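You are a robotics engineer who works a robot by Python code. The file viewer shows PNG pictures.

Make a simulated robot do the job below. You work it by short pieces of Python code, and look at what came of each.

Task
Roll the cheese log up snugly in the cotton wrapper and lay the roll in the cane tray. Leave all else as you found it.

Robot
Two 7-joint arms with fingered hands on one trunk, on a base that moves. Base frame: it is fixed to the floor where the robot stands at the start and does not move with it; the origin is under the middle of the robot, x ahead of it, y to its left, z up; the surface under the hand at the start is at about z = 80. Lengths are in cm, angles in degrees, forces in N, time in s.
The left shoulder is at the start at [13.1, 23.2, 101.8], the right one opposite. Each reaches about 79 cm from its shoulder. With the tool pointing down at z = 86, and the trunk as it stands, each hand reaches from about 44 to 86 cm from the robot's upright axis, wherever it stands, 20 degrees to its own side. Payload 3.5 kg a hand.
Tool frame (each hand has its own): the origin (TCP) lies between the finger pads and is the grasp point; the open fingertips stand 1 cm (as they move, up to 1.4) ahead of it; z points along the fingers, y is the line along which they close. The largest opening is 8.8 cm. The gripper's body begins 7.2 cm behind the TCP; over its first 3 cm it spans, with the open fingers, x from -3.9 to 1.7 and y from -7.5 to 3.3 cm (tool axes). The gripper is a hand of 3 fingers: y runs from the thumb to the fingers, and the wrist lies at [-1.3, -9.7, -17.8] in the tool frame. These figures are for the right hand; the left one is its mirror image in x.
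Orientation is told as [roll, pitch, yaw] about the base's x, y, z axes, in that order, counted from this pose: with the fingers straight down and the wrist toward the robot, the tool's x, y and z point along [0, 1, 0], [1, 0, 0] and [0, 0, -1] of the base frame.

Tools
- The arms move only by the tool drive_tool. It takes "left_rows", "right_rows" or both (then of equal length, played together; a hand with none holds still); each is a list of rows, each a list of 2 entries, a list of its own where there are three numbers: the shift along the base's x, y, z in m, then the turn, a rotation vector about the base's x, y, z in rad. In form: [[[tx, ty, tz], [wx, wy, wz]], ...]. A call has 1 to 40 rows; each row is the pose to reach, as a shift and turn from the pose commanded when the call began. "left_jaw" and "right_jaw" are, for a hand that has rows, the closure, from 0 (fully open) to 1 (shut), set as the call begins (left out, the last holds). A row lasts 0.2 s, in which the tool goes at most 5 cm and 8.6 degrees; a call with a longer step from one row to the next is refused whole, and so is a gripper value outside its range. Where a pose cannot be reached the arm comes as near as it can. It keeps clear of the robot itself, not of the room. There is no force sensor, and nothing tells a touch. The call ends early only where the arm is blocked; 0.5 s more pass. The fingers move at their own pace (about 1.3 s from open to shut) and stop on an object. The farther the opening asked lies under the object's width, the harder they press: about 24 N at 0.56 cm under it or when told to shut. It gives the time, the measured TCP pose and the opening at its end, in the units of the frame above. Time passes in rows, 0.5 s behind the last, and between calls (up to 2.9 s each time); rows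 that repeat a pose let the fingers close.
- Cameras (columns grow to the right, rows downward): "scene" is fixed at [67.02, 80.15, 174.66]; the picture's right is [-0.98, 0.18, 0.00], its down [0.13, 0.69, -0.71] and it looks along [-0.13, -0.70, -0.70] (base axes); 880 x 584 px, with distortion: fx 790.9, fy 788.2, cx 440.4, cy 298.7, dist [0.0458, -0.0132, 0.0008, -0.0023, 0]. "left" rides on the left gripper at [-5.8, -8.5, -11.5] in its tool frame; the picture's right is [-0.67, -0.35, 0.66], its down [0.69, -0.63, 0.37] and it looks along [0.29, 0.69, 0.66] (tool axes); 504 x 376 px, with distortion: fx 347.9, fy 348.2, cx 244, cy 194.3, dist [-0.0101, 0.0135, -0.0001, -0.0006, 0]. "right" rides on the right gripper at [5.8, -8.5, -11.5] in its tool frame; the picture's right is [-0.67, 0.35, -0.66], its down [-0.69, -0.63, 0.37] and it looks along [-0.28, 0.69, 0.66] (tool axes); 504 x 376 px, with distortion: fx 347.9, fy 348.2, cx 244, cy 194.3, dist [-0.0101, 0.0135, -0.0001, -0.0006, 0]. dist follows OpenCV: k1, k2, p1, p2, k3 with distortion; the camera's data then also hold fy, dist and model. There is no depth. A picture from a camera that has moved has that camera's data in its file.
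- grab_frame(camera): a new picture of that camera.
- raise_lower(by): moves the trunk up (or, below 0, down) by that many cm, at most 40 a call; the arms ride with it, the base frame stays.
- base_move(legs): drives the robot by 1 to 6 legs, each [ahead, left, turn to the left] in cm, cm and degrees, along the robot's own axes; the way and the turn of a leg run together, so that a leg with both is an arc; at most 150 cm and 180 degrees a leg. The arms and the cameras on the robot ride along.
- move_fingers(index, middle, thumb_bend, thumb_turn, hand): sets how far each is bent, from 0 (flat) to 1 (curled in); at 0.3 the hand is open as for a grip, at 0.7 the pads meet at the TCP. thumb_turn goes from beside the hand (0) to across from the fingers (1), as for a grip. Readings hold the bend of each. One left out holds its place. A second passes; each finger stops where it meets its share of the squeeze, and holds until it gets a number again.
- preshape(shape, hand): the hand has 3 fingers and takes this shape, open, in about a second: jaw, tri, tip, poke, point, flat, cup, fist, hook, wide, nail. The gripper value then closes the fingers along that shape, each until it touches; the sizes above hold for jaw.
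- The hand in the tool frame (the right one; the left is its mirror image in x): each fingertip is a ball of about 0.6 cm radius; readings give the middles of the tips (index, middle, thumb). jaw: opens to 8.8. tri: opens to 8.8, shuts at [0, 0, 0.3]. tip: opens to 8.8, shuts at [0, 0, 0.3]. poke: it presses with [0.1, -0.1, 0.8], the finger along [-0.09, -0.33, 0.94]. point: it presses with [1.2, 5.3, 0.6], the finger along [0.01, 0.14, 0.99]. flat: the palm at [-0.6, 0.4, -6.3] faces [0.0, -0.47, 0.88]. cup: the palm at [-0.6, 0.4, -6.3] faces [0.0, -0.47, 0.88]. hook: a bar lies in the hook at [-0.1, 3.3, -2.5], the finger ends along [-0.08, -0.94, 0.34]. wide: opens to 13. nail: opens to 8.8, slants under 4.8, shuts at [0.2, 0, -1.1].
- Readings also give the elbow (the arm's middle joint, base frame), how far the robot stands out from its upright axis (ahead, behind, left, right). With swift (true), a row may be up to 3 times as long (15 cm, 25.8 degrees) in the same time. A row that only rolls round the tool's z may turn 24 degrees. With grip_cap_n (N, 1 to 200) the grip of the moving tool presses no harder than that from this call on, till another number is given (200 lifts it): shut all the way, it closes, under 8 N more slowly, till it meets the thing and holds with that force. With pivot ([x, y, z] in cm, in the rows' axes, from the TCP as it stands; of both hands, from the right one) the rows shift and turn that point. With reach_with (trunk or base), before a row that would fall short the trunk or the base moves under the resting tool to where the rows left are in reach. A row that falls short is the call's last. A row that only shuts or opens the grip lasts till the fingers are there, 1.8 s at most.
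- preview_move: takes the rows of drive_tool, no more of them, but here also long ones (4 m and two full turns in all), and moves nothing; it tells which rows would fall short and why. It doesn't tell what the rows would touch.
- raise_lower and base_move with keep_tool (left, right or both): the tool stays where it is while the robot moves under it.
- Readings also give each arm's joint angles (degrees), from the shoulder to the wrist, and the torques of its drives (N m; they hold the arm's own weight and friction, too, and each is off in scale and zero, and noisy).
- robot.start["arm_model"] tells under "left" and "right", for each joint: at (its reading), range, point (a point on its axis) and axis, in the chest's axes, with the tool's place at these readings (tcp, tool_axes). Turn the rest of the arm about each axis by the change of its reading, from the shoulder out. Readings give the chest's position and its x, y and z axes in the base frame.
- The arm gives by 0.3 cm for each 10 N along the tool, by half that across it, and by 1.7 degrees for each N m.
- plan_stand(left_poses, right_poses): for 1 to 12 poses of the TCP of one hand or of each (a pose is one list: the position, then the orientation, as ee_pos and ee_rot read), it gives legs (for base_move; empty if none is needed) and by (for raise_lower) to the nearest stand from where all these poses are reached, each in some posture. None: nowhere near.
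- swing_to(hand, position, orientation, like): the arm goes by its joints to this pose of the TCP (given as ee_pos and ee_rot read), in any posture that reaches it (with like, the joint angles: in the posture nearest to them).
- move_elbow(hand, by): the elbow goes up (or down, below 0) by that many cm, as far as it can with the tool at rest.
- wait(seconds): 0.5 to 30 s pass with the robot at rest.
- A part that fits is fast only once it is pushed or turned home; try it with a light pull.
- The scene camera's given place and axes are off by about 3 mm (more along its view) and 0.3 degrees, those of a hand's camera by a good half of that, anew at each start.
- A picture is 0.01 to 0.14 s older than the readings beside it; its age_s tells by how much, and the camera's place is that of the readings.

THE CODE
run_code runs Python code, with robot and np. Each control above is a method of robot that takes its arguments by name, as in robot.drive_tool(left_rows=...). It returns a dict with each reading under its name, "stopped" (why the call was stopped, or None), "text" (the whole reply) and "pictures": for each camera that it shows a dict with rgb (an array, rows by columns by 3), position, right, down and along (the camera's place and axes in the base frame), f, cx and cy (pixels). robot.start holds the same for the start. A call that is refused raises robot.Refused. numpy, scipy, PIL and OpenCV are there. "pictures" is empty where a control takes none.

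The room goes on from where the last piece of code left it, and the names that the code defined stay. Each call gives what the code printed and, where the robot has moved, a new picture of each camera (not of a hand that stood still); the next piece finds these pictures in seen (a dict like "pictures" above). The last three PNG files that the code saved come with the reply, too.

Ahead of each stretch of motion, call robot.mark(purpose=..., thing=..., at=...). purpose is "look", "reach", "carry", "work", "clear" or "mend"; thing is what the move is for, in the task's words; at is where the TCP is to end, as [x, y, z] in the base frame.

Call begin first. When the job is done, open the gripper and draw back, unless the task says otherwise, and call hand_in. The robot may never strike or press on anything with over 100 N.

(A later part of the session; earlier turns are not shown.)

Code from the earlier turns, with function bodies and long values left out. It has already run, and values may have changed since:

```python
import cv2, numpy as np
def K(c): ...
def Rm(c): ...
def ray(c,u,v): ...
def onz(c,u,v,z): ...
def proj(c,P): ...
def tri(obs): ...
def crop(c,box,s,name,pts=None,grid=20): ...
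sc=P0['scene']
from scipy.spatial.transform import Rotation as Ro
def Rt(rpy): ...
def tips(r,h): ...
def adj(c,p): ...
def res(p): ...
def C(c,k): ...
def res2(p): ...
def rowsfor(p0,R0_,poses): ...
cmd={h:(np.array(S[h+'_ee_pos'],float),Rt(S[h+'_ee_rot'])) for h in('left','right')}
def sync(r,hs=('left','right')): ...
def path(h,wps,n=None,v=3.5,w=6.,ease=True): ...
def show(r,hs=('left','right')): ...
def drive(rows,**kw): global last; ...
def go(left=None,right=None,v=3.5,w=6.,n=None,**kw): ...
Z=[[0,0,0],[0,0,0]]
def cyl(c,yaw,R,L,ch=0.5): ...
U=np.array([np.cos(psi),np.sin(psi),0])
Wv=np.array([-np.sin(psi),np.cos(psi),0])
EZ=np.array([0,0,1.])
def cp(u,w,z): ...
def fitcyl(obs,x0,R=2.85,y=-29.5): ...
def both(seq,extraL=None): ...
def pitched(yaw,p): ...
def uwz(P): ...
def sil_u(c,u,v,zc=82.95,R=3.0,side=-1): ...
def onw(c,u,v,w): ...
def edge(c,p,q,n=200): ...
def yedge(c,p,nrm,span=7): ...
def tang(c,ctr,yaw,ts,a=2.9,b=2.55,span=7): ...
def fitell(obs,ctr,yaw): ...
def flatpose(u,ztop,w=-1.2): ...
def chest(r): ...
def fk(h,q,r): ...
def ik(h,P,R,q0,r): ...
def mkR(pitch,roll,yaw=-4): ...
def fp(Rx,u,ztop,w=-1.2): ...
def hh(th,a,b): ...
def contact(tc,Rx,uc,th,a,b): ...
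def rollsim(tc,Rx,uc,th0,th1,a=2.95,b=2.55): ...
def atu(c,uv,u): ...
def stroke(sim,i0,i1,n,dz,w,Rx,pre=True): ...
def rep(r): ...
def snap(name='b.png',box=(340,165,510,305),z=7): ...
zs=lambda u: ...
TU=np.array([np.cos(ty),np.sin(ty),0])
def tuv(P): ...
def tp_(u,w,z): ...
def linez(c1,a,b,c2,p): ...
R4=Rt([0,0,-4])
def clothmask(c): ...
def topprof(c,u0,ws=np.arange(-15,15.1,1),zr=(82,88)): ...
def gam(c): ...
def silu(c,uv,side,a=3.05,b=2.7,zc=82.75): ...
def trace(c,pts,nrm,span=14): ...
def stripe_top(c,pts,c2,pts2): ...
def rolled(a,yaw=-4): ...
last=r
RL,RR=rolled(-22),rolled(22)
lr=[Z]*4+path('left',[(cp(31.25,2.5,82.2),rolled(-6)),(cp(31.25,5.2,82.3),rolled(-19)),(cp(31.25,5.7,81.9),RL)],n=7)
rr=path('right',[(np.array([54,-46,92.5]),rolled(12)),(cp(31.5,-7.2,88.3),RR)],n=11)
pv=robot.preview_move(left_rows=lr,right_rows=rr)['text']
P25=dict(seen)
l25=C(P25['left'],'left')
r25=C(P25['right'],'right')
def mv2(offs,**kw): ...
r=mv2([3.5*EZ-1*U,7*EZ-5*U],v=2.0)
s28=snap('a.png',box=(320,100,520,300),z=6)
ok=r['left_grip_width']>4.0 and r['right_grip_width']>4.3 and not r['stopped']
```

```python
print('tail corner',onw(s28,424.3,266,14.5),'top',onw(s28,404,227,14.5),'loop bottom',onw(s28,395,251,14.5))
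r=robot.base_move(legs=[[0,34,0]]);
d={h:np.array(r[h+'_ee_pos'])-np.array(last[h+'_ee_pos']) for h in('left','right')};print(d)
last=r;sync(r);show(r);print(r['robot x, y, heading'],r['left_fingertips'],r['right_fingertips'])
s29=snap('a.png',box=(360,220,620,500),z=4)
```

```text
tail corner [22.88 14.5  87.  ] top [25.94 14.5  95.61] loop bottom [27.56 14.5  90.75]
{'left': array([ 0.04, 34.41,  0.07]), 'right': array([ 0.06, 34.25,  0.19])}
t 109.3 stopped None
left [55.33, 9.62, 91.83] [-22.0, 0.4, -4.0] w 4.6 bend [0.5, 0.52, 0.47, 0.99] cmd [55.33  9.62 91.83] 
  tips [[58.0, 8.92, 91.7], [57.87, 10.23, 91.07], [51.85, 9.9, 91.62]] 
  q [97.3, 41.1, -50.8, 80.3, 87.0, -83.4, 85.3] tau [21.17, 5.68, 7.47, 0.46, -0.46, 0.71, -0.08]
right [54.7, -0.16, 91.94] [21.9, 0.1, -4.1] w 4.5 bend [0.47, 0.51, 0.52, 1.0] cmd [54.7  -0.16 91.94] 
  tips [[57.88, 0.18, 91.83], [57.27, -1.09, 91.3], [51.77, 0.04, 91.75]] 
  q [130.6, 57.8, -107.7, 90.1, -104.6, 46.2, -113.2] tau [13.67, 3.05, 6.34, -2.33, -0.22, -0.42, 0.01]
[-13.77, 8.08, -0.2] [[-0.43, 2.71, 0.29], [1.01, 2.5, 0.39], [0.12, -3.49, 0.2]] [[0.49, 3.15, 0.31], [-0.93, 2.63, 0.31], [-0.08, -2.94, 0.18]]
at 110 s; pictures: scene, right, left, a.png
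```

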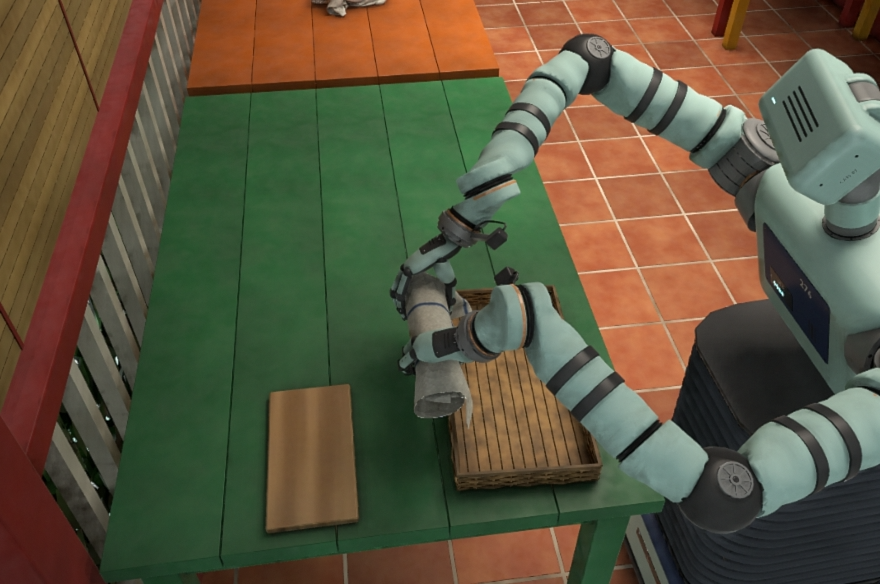

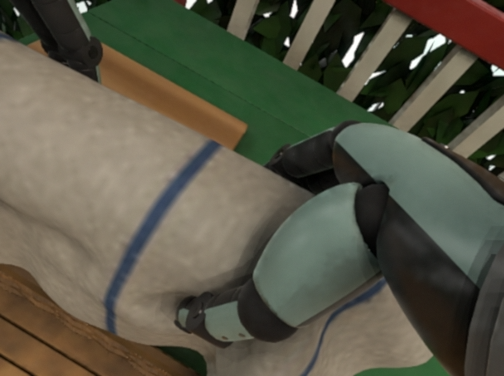

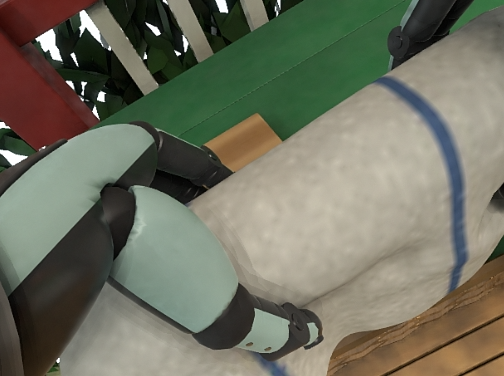

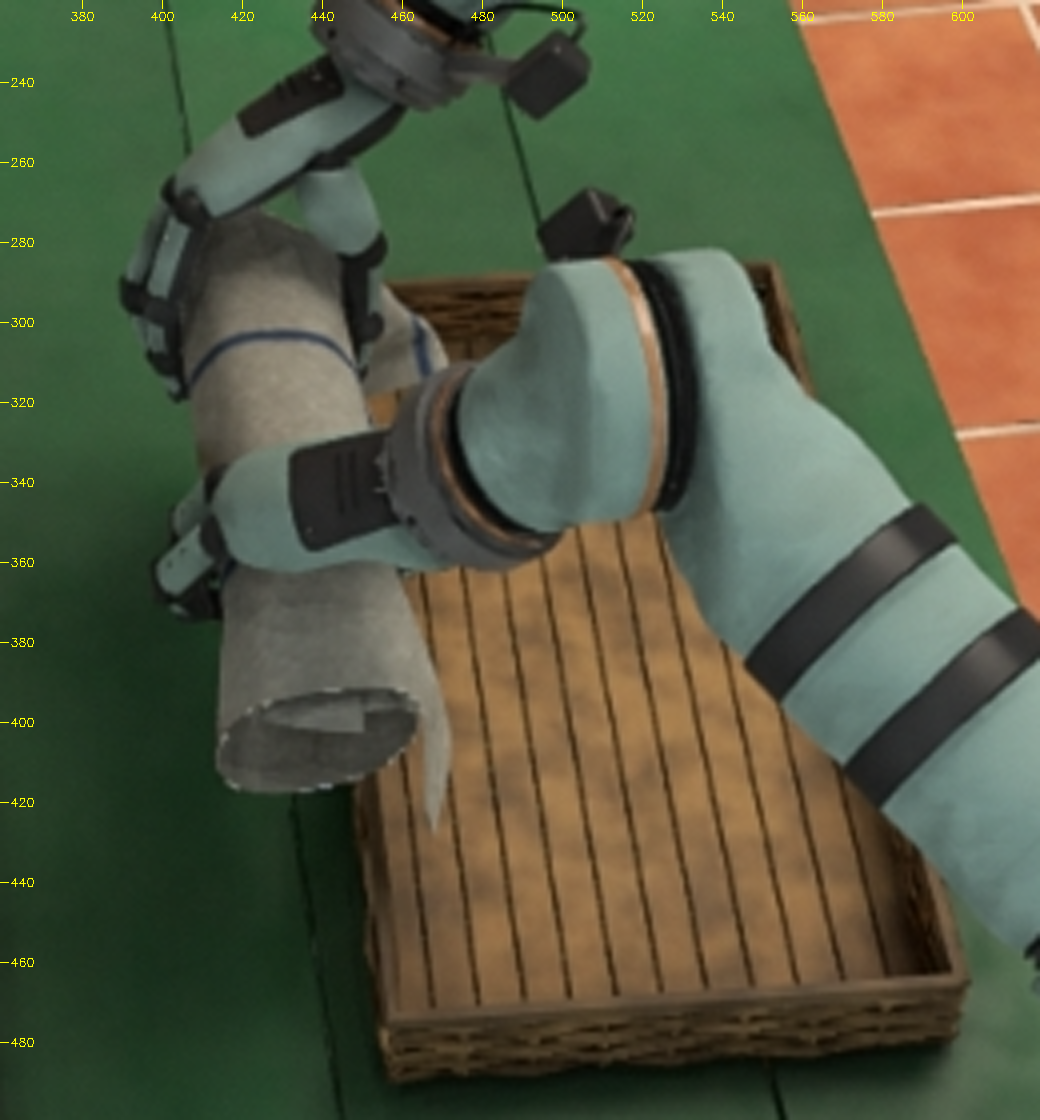

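```python
P29=dict(seen);l29=C(P29['left'],'left');r29=C(P29['right'],'right');s29=C(P29['scene'],'scene')
s28s=dict(s28);s28s['position']=s28['position']+np.array([0.05,34.35,0.1])
mid=(np.array(last['left_ee_pos'])+np.array(last['right_ee_pos']))/2
def rel(P): P=np.array(P)-mid;return np.array([P@U,P@Wv,P[2]])
for n,a,b in[('tail corner',(424.3,266),(467.7,427)),('hem corner',(410.3,237.5),(450.3,402.5)),('tube top',(406,227),(446,391.3)),('tube bottom',(394,251.3),(431,417.5)),('mid stripe top',(395,165.7),(432,303.3))]:
    P,e=tri([(s28s,*a),(s29,*b)]);print(n,rel(P),e)
print('mid',mid,tuv(mid))
crop(r29,(0,100,504,376),2,'a.png',grid=40)
crop(s29,(390,260,490,435),7,'b.png',grid=10)
print(tri([(r29,431,358),(s29,420,272)]))
for w in(-15,-14,-13): 
    o,d=ray(r29,432,358);o_=rel(o);dd=np.array([d@U,d@Wv,d[2]]);print(o_+dd*(w-o_[1])/dd[1])
print('stripe end mid',rel(tri([(r29,113,332),(l29,454,291)])[0]),tri([(r29,113,332),(l29,454,291)])[1])
print('right stripe low',rel(tri([(r29,303,375),(s29,465,309)])[0]),tri([(r29,303,375),(s29,465,309)])[1])
```

```text
tail corner [-4.02 10.98 -7.35] [0.23, 0.23]
hem corner [-1.56 12.26  0.22] [0.04, 0.04]
tube top [-0.99 11.91  2.2 ] [0.07, 0.07]
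tube bottom [ 1.14 12.67 -2.11] [0.12, 0.12]
mid stripe top [-0.48 -2.42  4.18] [0.25, 0.25]
mid [55.02  4.73 91.88] [12.12 -0.28 91.88]
(array([54.11, -9.7 , 92.08]), [0.65, 0.65])
[  0.28 -15.     0.6 ]
[ -0.53 -14.     1.72]
[ -1.34 -13.     2.85]
stripe end mid [-3.75 -2.29 -4.61] [0.15, 0.15]
right stripe low [-4.71 -7.83 -0.26] [2.32, 2.32]
at 110 s; pictures: a.png, b.png
```

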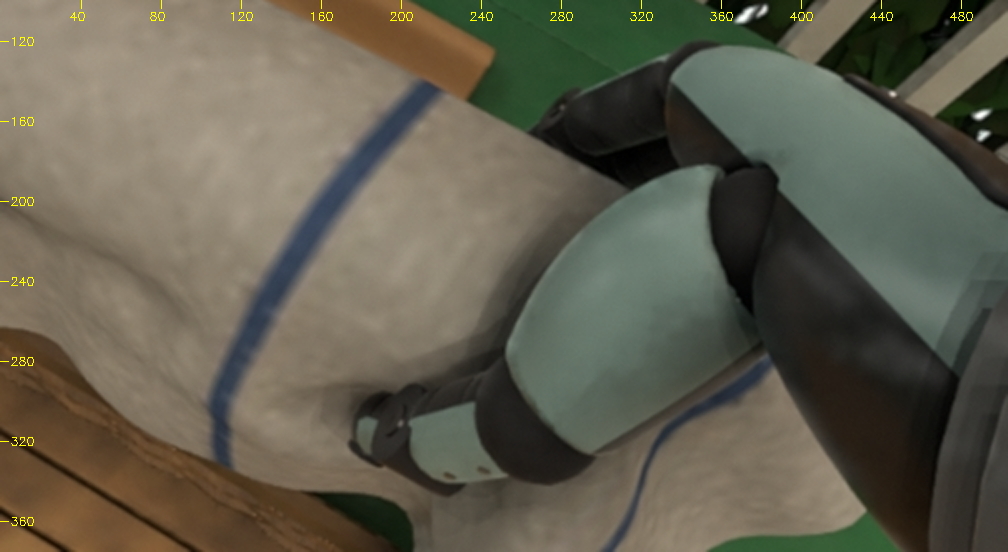

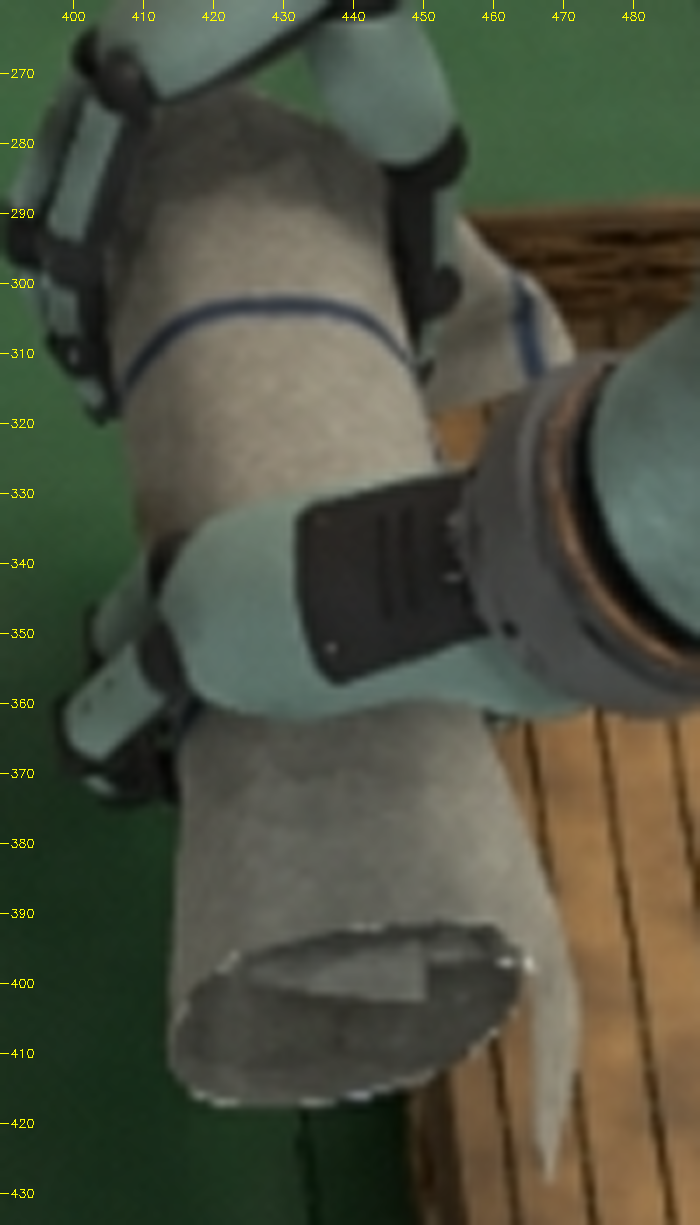

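```python
m0=(cmd['left'][0]+cmd['right'][0])/2
def pair(seq):
    out={}
    for h in('left','right'):
        out[h]=[]
        for u,w,z,yw in seq:
            Q=Ro.from_rotvec(np.radians(yw)*EZ).as_matrix();out[h].append((tp_(u,w,z)+Q@(cmd[h][0]-m0),Q@cmd[h][1]))
    return out
W_=pair([(9.8,1.0,90.2,-1.3),(8.0,1.35,88.5,-2),(6.0,1.35,86.9,-2),(3.4,1.35,85.2,-2),(1.0,1.35,83.7,-2),(-0.7,1.35,82.6,-2),(-2.0,1.35,82.05,-2)])
rows={h:path(h,W_[h],n=15) for h in W_}
pv=robot.preview_move(left_rows=rows['left'],right_rows=rows['right'])['text'];print(pv)
if pv.startswith('every'):
    robot.mark(purpose='carry',thing='the roll into the cane tray',at=list(W_['left'][-1][0]))
    r=drive(rows);print(r['left_fingertips'],r['right_fingertips'])
    s30=snap('a.png',box=(420,240,640,500),z=4)
```

```text
every row is in reach
left fingertips at the last pose, as now bent (base frame): [[44.3, 11.6, 81.8], [44.2, 13.0, 81.1], [38.1, 12.8, 81.7]]
right fingertips at the last pose, as now bent (base frame): [[43.7, 3.0, 82.1], [43.2, 1.7, 81.5], [37.6, 3.1, 82.0]]
t 113.6 stopped None
left [41.55, 12.52, 82.06] [-21.7, 0.0, -5.8] w 4.59 bend [0.5, 0.53, 0.47, 0.99] cmd [41.63 12.71 82.  ] 
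  tips [[44.3, 11.57, 81.99], [44.12, 13.06, 81.32], [38.08, 12.91, 81.83]] 
  q [79.1, 55.2, -52.8, 119.9, 74.6, -84.2, 106.5] tau [15.61, 5.26, 7.09, 0.79, -0.04, 0.67, -0.13]
right [40.46, 2.8, 82.12] [22.0, 0.4, -6.1] w 4.27 bend [0.48, 0.53, 0.51, 1.0] cmd [40.66  2.96 82.11] 
  tips [[43.53, 3.09, 82.0], [42.87, 1.77, 81.45], [37.59, 3.15, 82.01]] 
  q [128.3, 58.9, -111.8, 124.9, -148.0, 58.8, -66.6] tau [10.86, 1.52, 6.12, -1.59, -0.55, -0.41, -0.04]
[[-0.6, 2.83, 0.31], [1.01, 2.5, 0.39], [0.12, -3.49, 0.2]] [[0.53, 3.02, 0.32], [-0.96, 2.51, 0.32], [-0.01, -2.89, 0.14]]
at 114 s; pictures: scene, right, left, a.png
```

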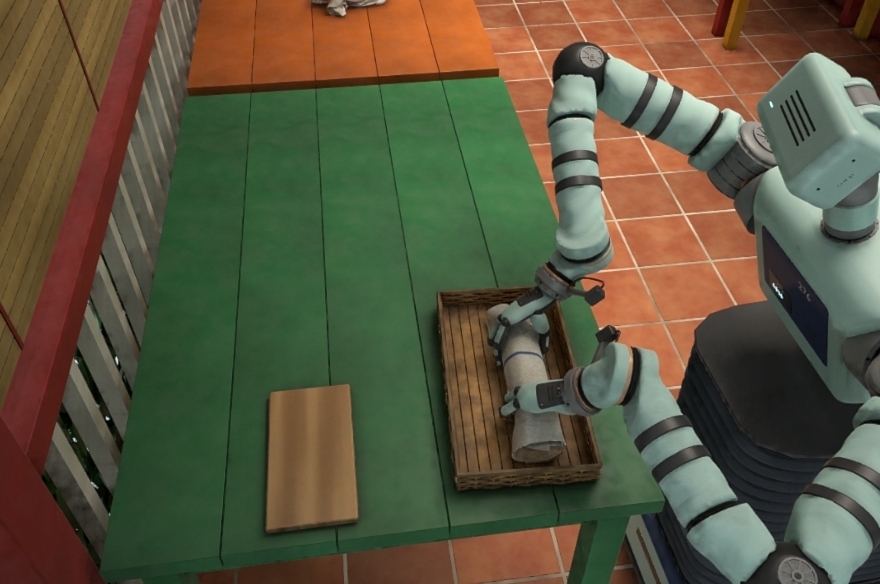

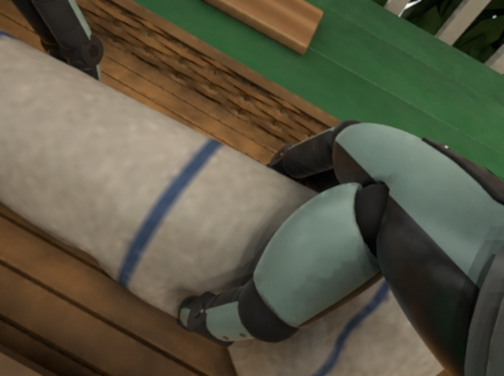

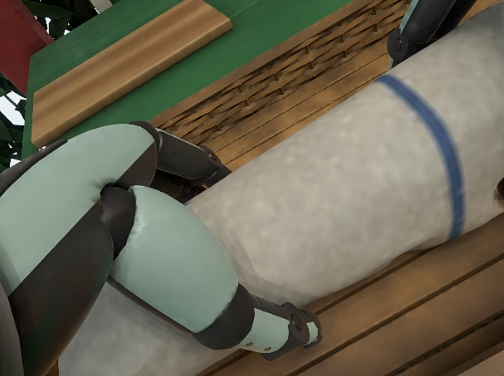

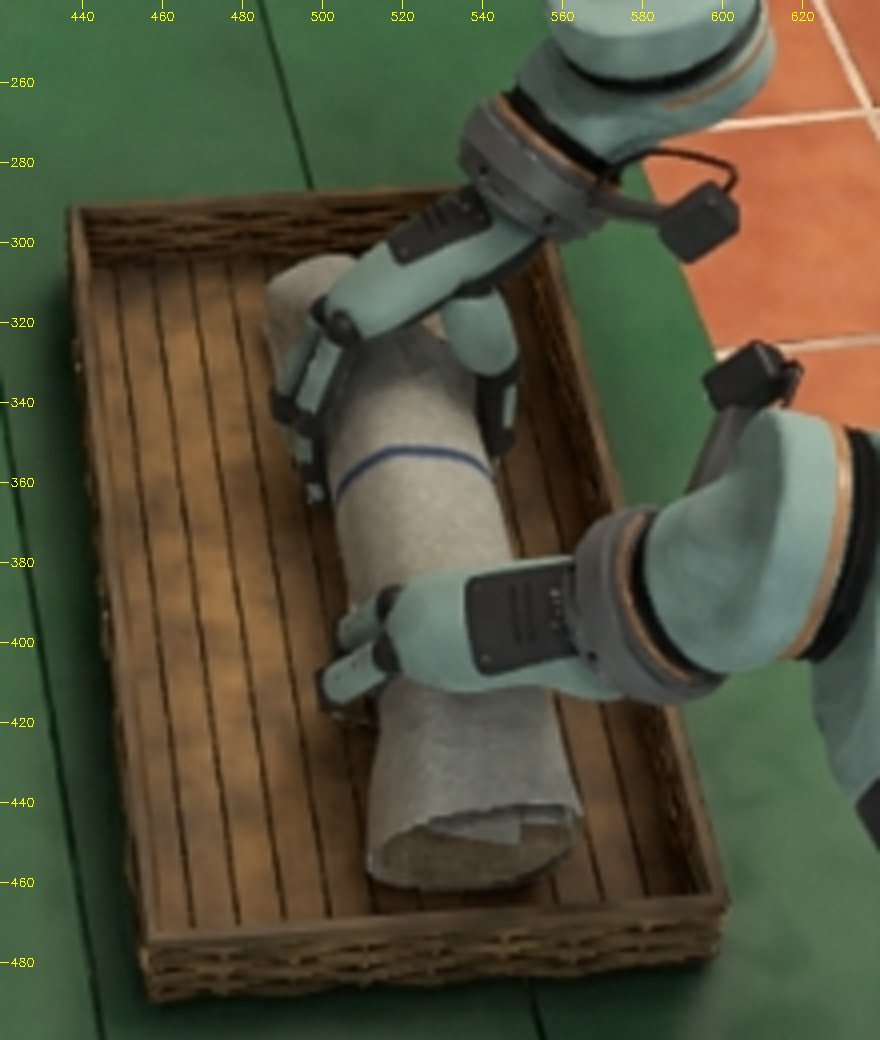

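```python
r=mv2([-0.22*EZ],n=1)
pL_,RL_=cmd['left'];pR_,RR_=cmd['right']
Lw=[(pL_-RL_[:,2]*5,RL_),(pL_-RL_[:,2]*9.5-0.8*TU,RL_),(np.array([35.5,22,97.]),Rt([-8,0,-4]))]
Rw=[(pR_-RR_[:,2]*5,RR_),(pR_-RR_[:,2]*9.5-0.8*TU,RR_),(np.array([36,-11,97.]),Rt([10,0,-4]))]
lr=[Z]*4+path('left',Lw,n=11);rr=[Z]*4+path('right',Rw,n=11)
pv=robot.preview_move(left_rows=lr,right_rows=rr)['text'];print(pv)
if pv.startswith('every'):
    robot.mark(purpose='clear',thing='the roll in the cane tray',at=[35.5,22,97])
    r=drive({'left':lr,'right':rr},left_jaw=0.05,right_jaw=0.05)
    s31=snap('a.png',box=(425,275,615,500),z=5)
```

```text
t 114.3 stopped None
left [41.57, 12.54, 82.01] [-21.7, -0.2, -6.1] w 4.62 bend [0.5, 0.53, 0.47, 0.99] cmd [41.63 12.71 81.78] 
  tips [[44.31, 11.57, 81.95], [44.08, 12.97, 81.46], [38.1, 12.95, 81.77]] 
  q [79.0, 55.2, -52.8, 119.8, 74.4, -84.0, 106.2] tau [12.01, 4.9, 4.83, -0.1, -0.01, 0.1, -0.15]
right [40.39, 2.75, 81.92] [22.1, 0.3, -6.0] w 4.14 bend [0.49, 0.54, 0.53, 1.0] cmd [40.66  2.96 81.89] 
  tips [[43.46, 3.04, 81.81], [42.67, 1.73, 81.35], [37.52, 3.1, 81.8]] 
  q [128.0, 58.8, -111.8, 124.8, -148.4, 58.8, -66.5] tau [10.43, 2.39, 4.83, -1.24, -0.22, 0.11, -0.04]
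every row is in reach
left fingertips at the last pose, as now bent (base frame): [[38.2, 21.0, 96.7], [38.0, 22.5, 96.5], [32.0, 22.0, 96.7]]
right fingertips at the last pose, as now bent (base frame): [[38.9, -10.9, 96.8], [38.2, -12.2, 96.6], [33.0, -11.0, 96.8]]
t 118.5 stopped None
left [35.46, 21.87, 97.0] [-8.0, -0.1, -3.9] w 7.91 bend [0.33, 0.32, 0.34, 0.97] cmd [35.5 22.  97. ] 
  tips [[40.16, 21.02, 96.76], [40.15, 22.42, 96.53], [30.67, 22.14, 96.82]] 
  q [101.7, 76.6, -49.7, 130.6, 112.2, -104.0, 110.9] tau [12.64, 3.93, 5.86, -2.68, -0.25, 0.18, -0.04]
right [35.73, -11.28, 97.13] [10.1, 0.0, -3.7] w 8.14 bend [0.31, 0.32, 0.33, 0.97] cmd [ 36. -11.  97.] 
  tips [[40.57, -11.07, 96.91], [40.4, -12.43, 96.69], [30.95, -11.0, 96.96]] 
  q [150.9, 91.2, -111.2, 132.3, -115.8, 73.6, -119.4] tau [6.12, -3.22, 4.84, -2.82, -0.42, -0.33, 0.06]
at 119 s; pictures: scene, right, left, a.png
```

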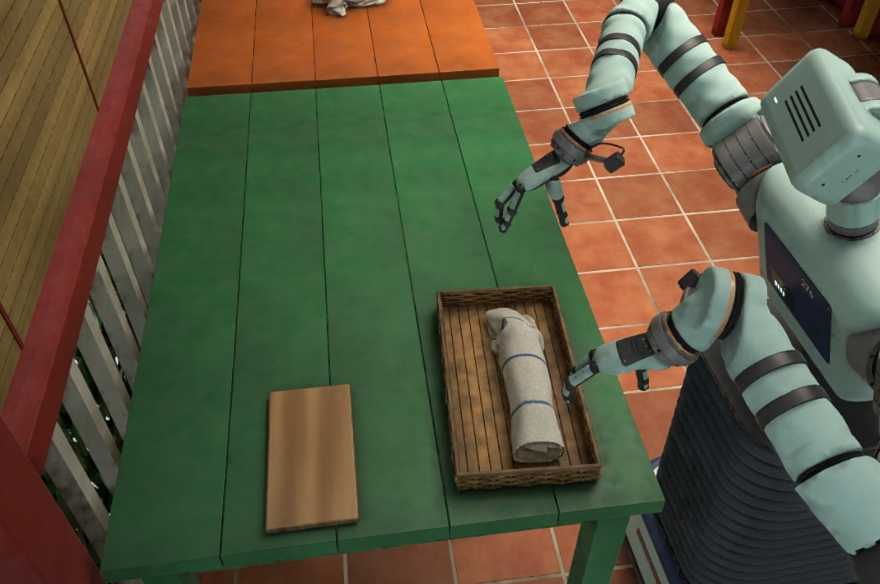

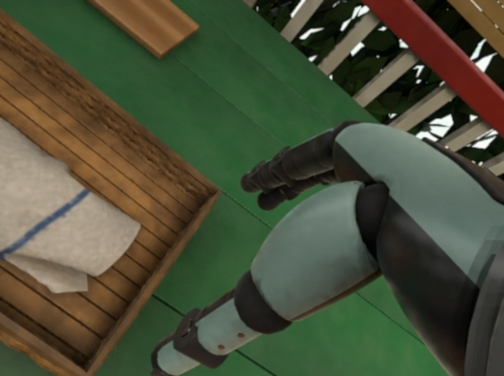

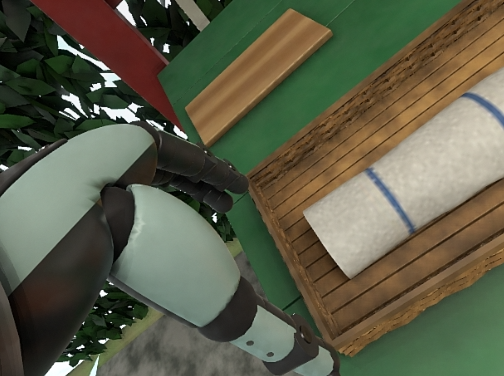

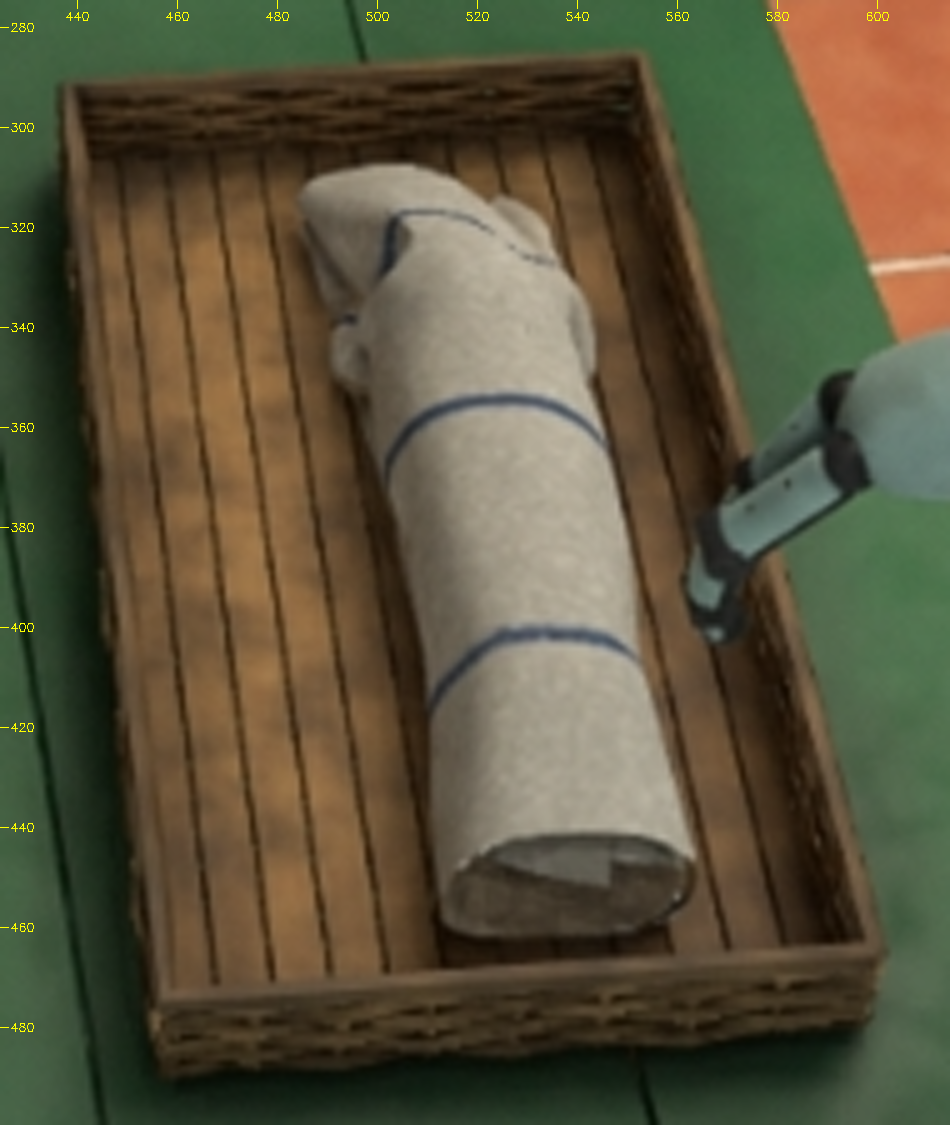

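```python
P31=dict(seen);s31=C(P31['scene'],'scene');l31=C(P31['left'],'left');r31=C(P31['right'],'right')
for a,b in[((498,333),(540,331)),((490.7,345),(543.7,345)),((497.5,357),(543,355)),((501.5,370),(546.5,365)),((505.5,390),(550,385)),((510.5,416),(553,408)),((511,440),(560,435))]:
    A,B=tuv(onz(s31,*a,82.9)),tuv(onz(s31,*b,82.9));print('w',round((A[1]+B[1])/2,1),'front',round(A[0],2),'back',round(B[0],2),'width',round(A[0]-B[0],2))
print('ends',tuv(onz(s31,485,315,81.5)),tuv(onz(s31,535,462,80.6)))
print('right end',tuv(tri([(s31,484.5,314),(r31,140,225)])[0]),tri([(s31,484.5,314),(r31,140,225)])[1])
crop(r31,(0,100,200,340),5,'a.png');crop(l31,(280,40,504,300),4,'b.png')
crop(s31,(470,295,565,385),11,'c.png',grid=10)
d=np.abs(s31['rgb'].astype(int)-sc['rgb'].astype(int)).mean(2)
print('tray corner diff',d[470:495,450:470].mean(),d[455:485,585:605].mean(),'board corner diff',d[515:537,260:280].mean(),d[510:528,345:362].mean(),'plain table',d[300:340,200:230].mean())
```

```text
w -8.5 front 0.72 back -5.99 width 6.71
w -5.7 front 2.18 back -6.07 width 8.26
w -3.4 front 1.44 back -5.61 width 7.05
w -1.1 front 1.17 back -5.8 width 6.97
w 2.8 front 1.08 back -5.65 width 6.73
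w 7.4 front 1.0 back -5.34 width 6.34
w 11.8 front 1.51 back -5.48 width 6.99
ends [  2.1  -13.98  81.5 ] [-1.69 14.32 80.6 ]
right end [  2.24 -13.79  81.96] [0.02, 0.02]
tray corner diff 3.8893333333333335 4.693333333333333 board corner diff 5.831818181818182 7.529411764705882 plain table 1.1075
at 119 s; pictures: a.png, b.png, c.png
```

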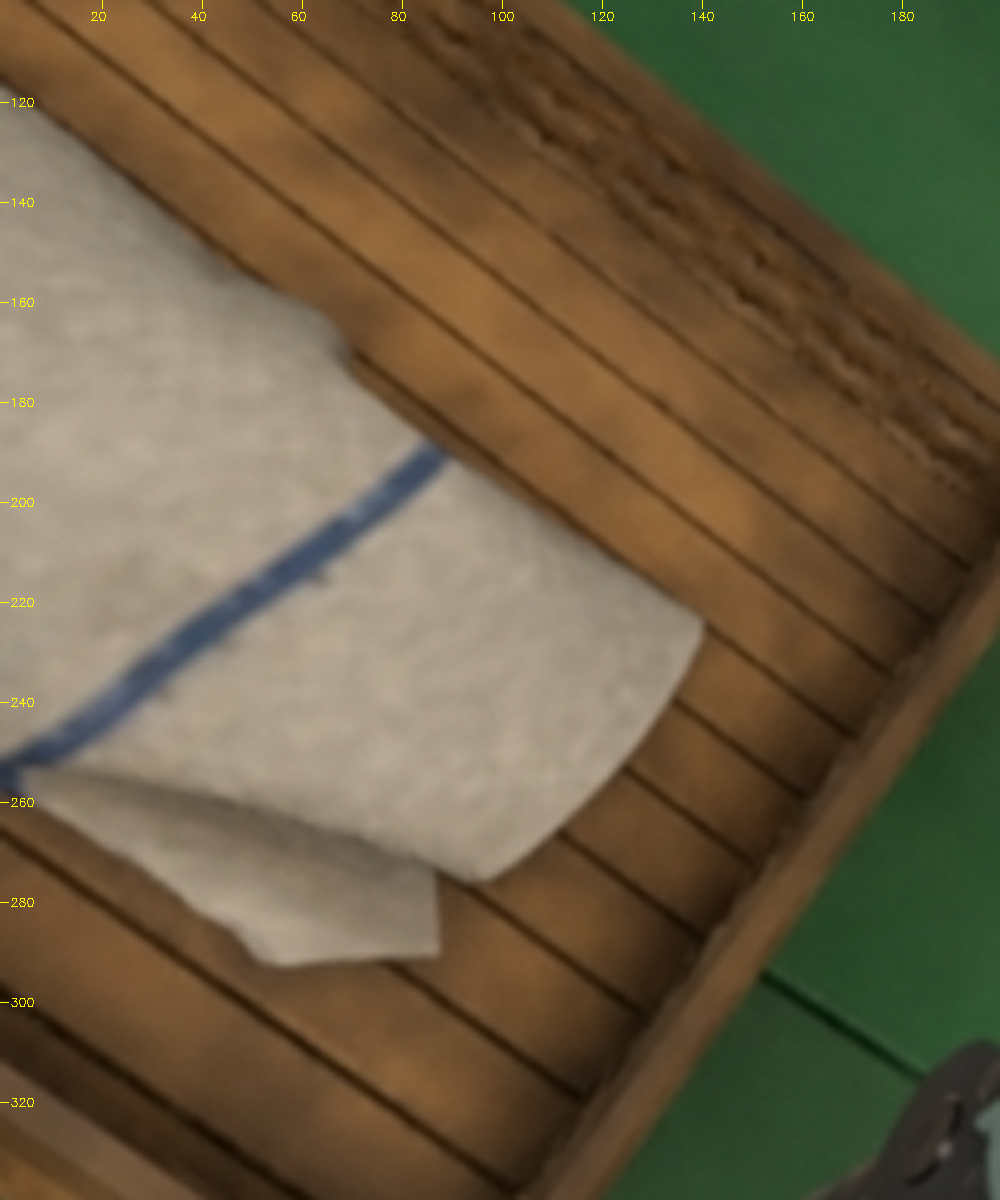

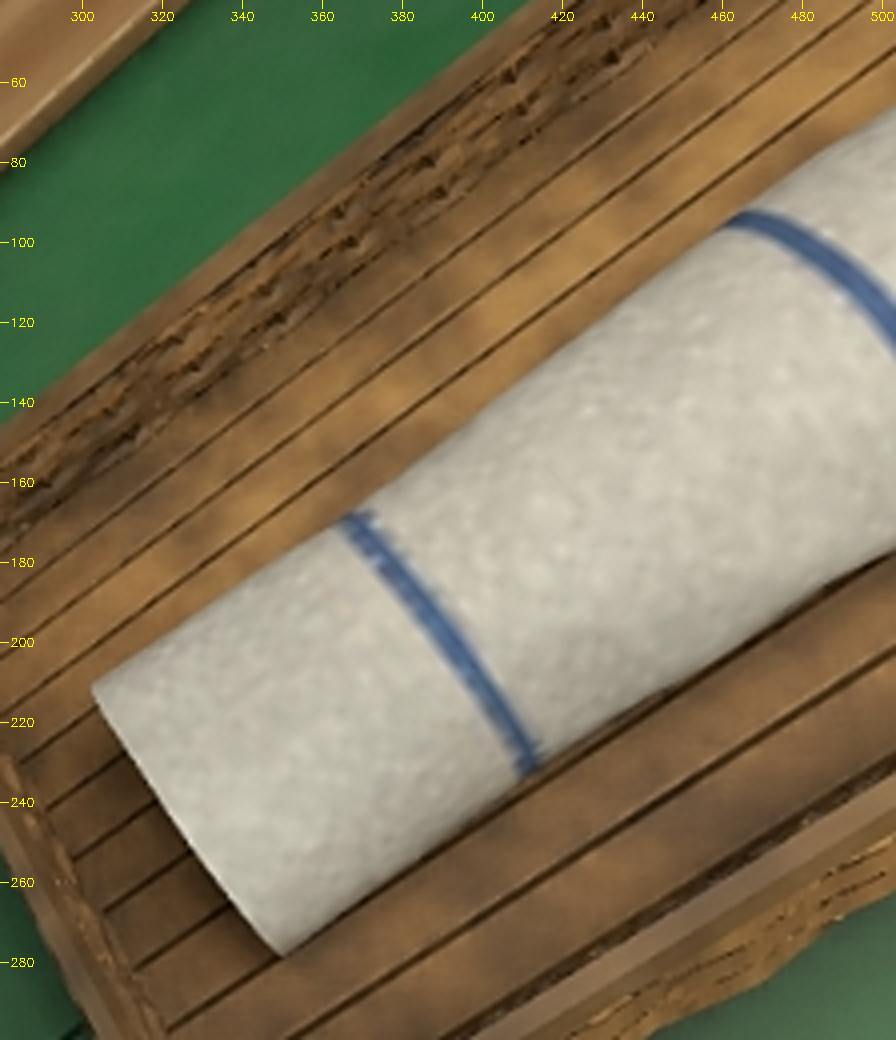

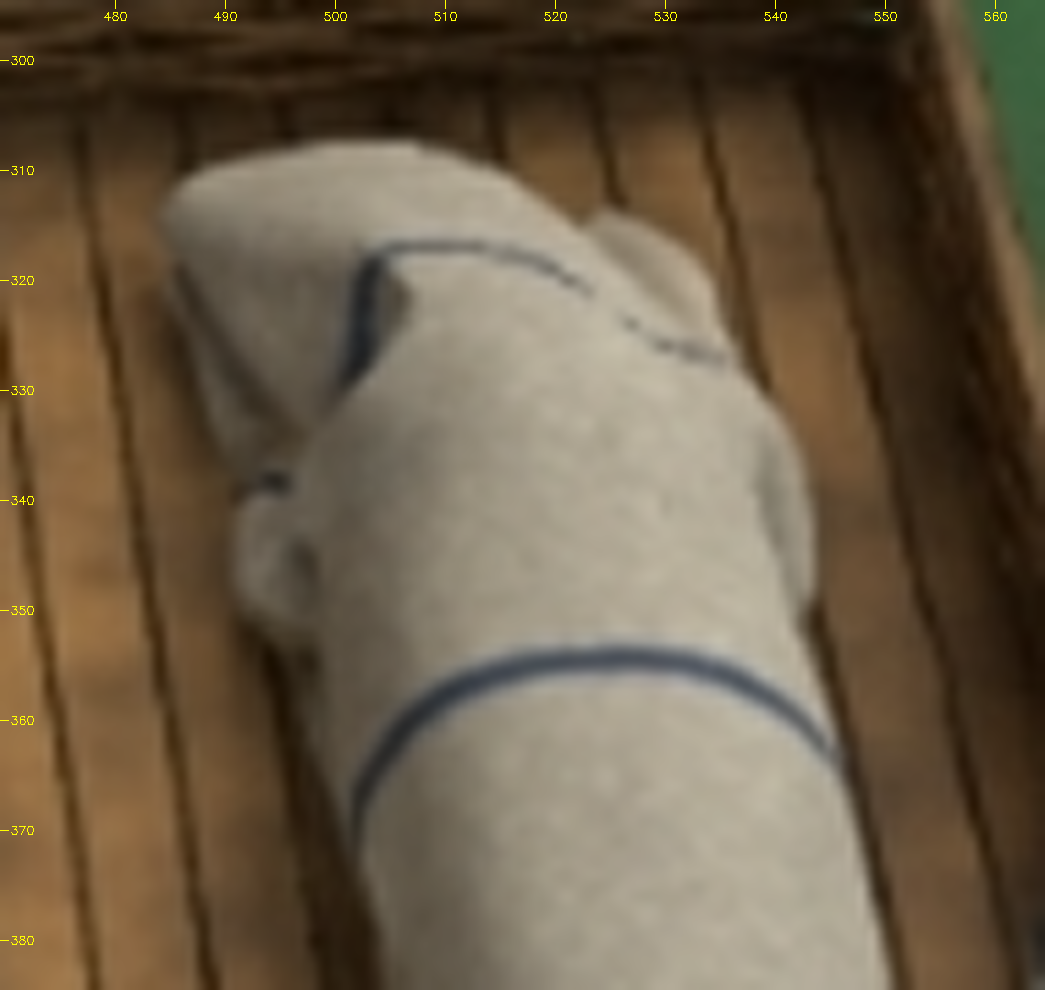

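Request:
hand_in()

```text
Handed in.
```

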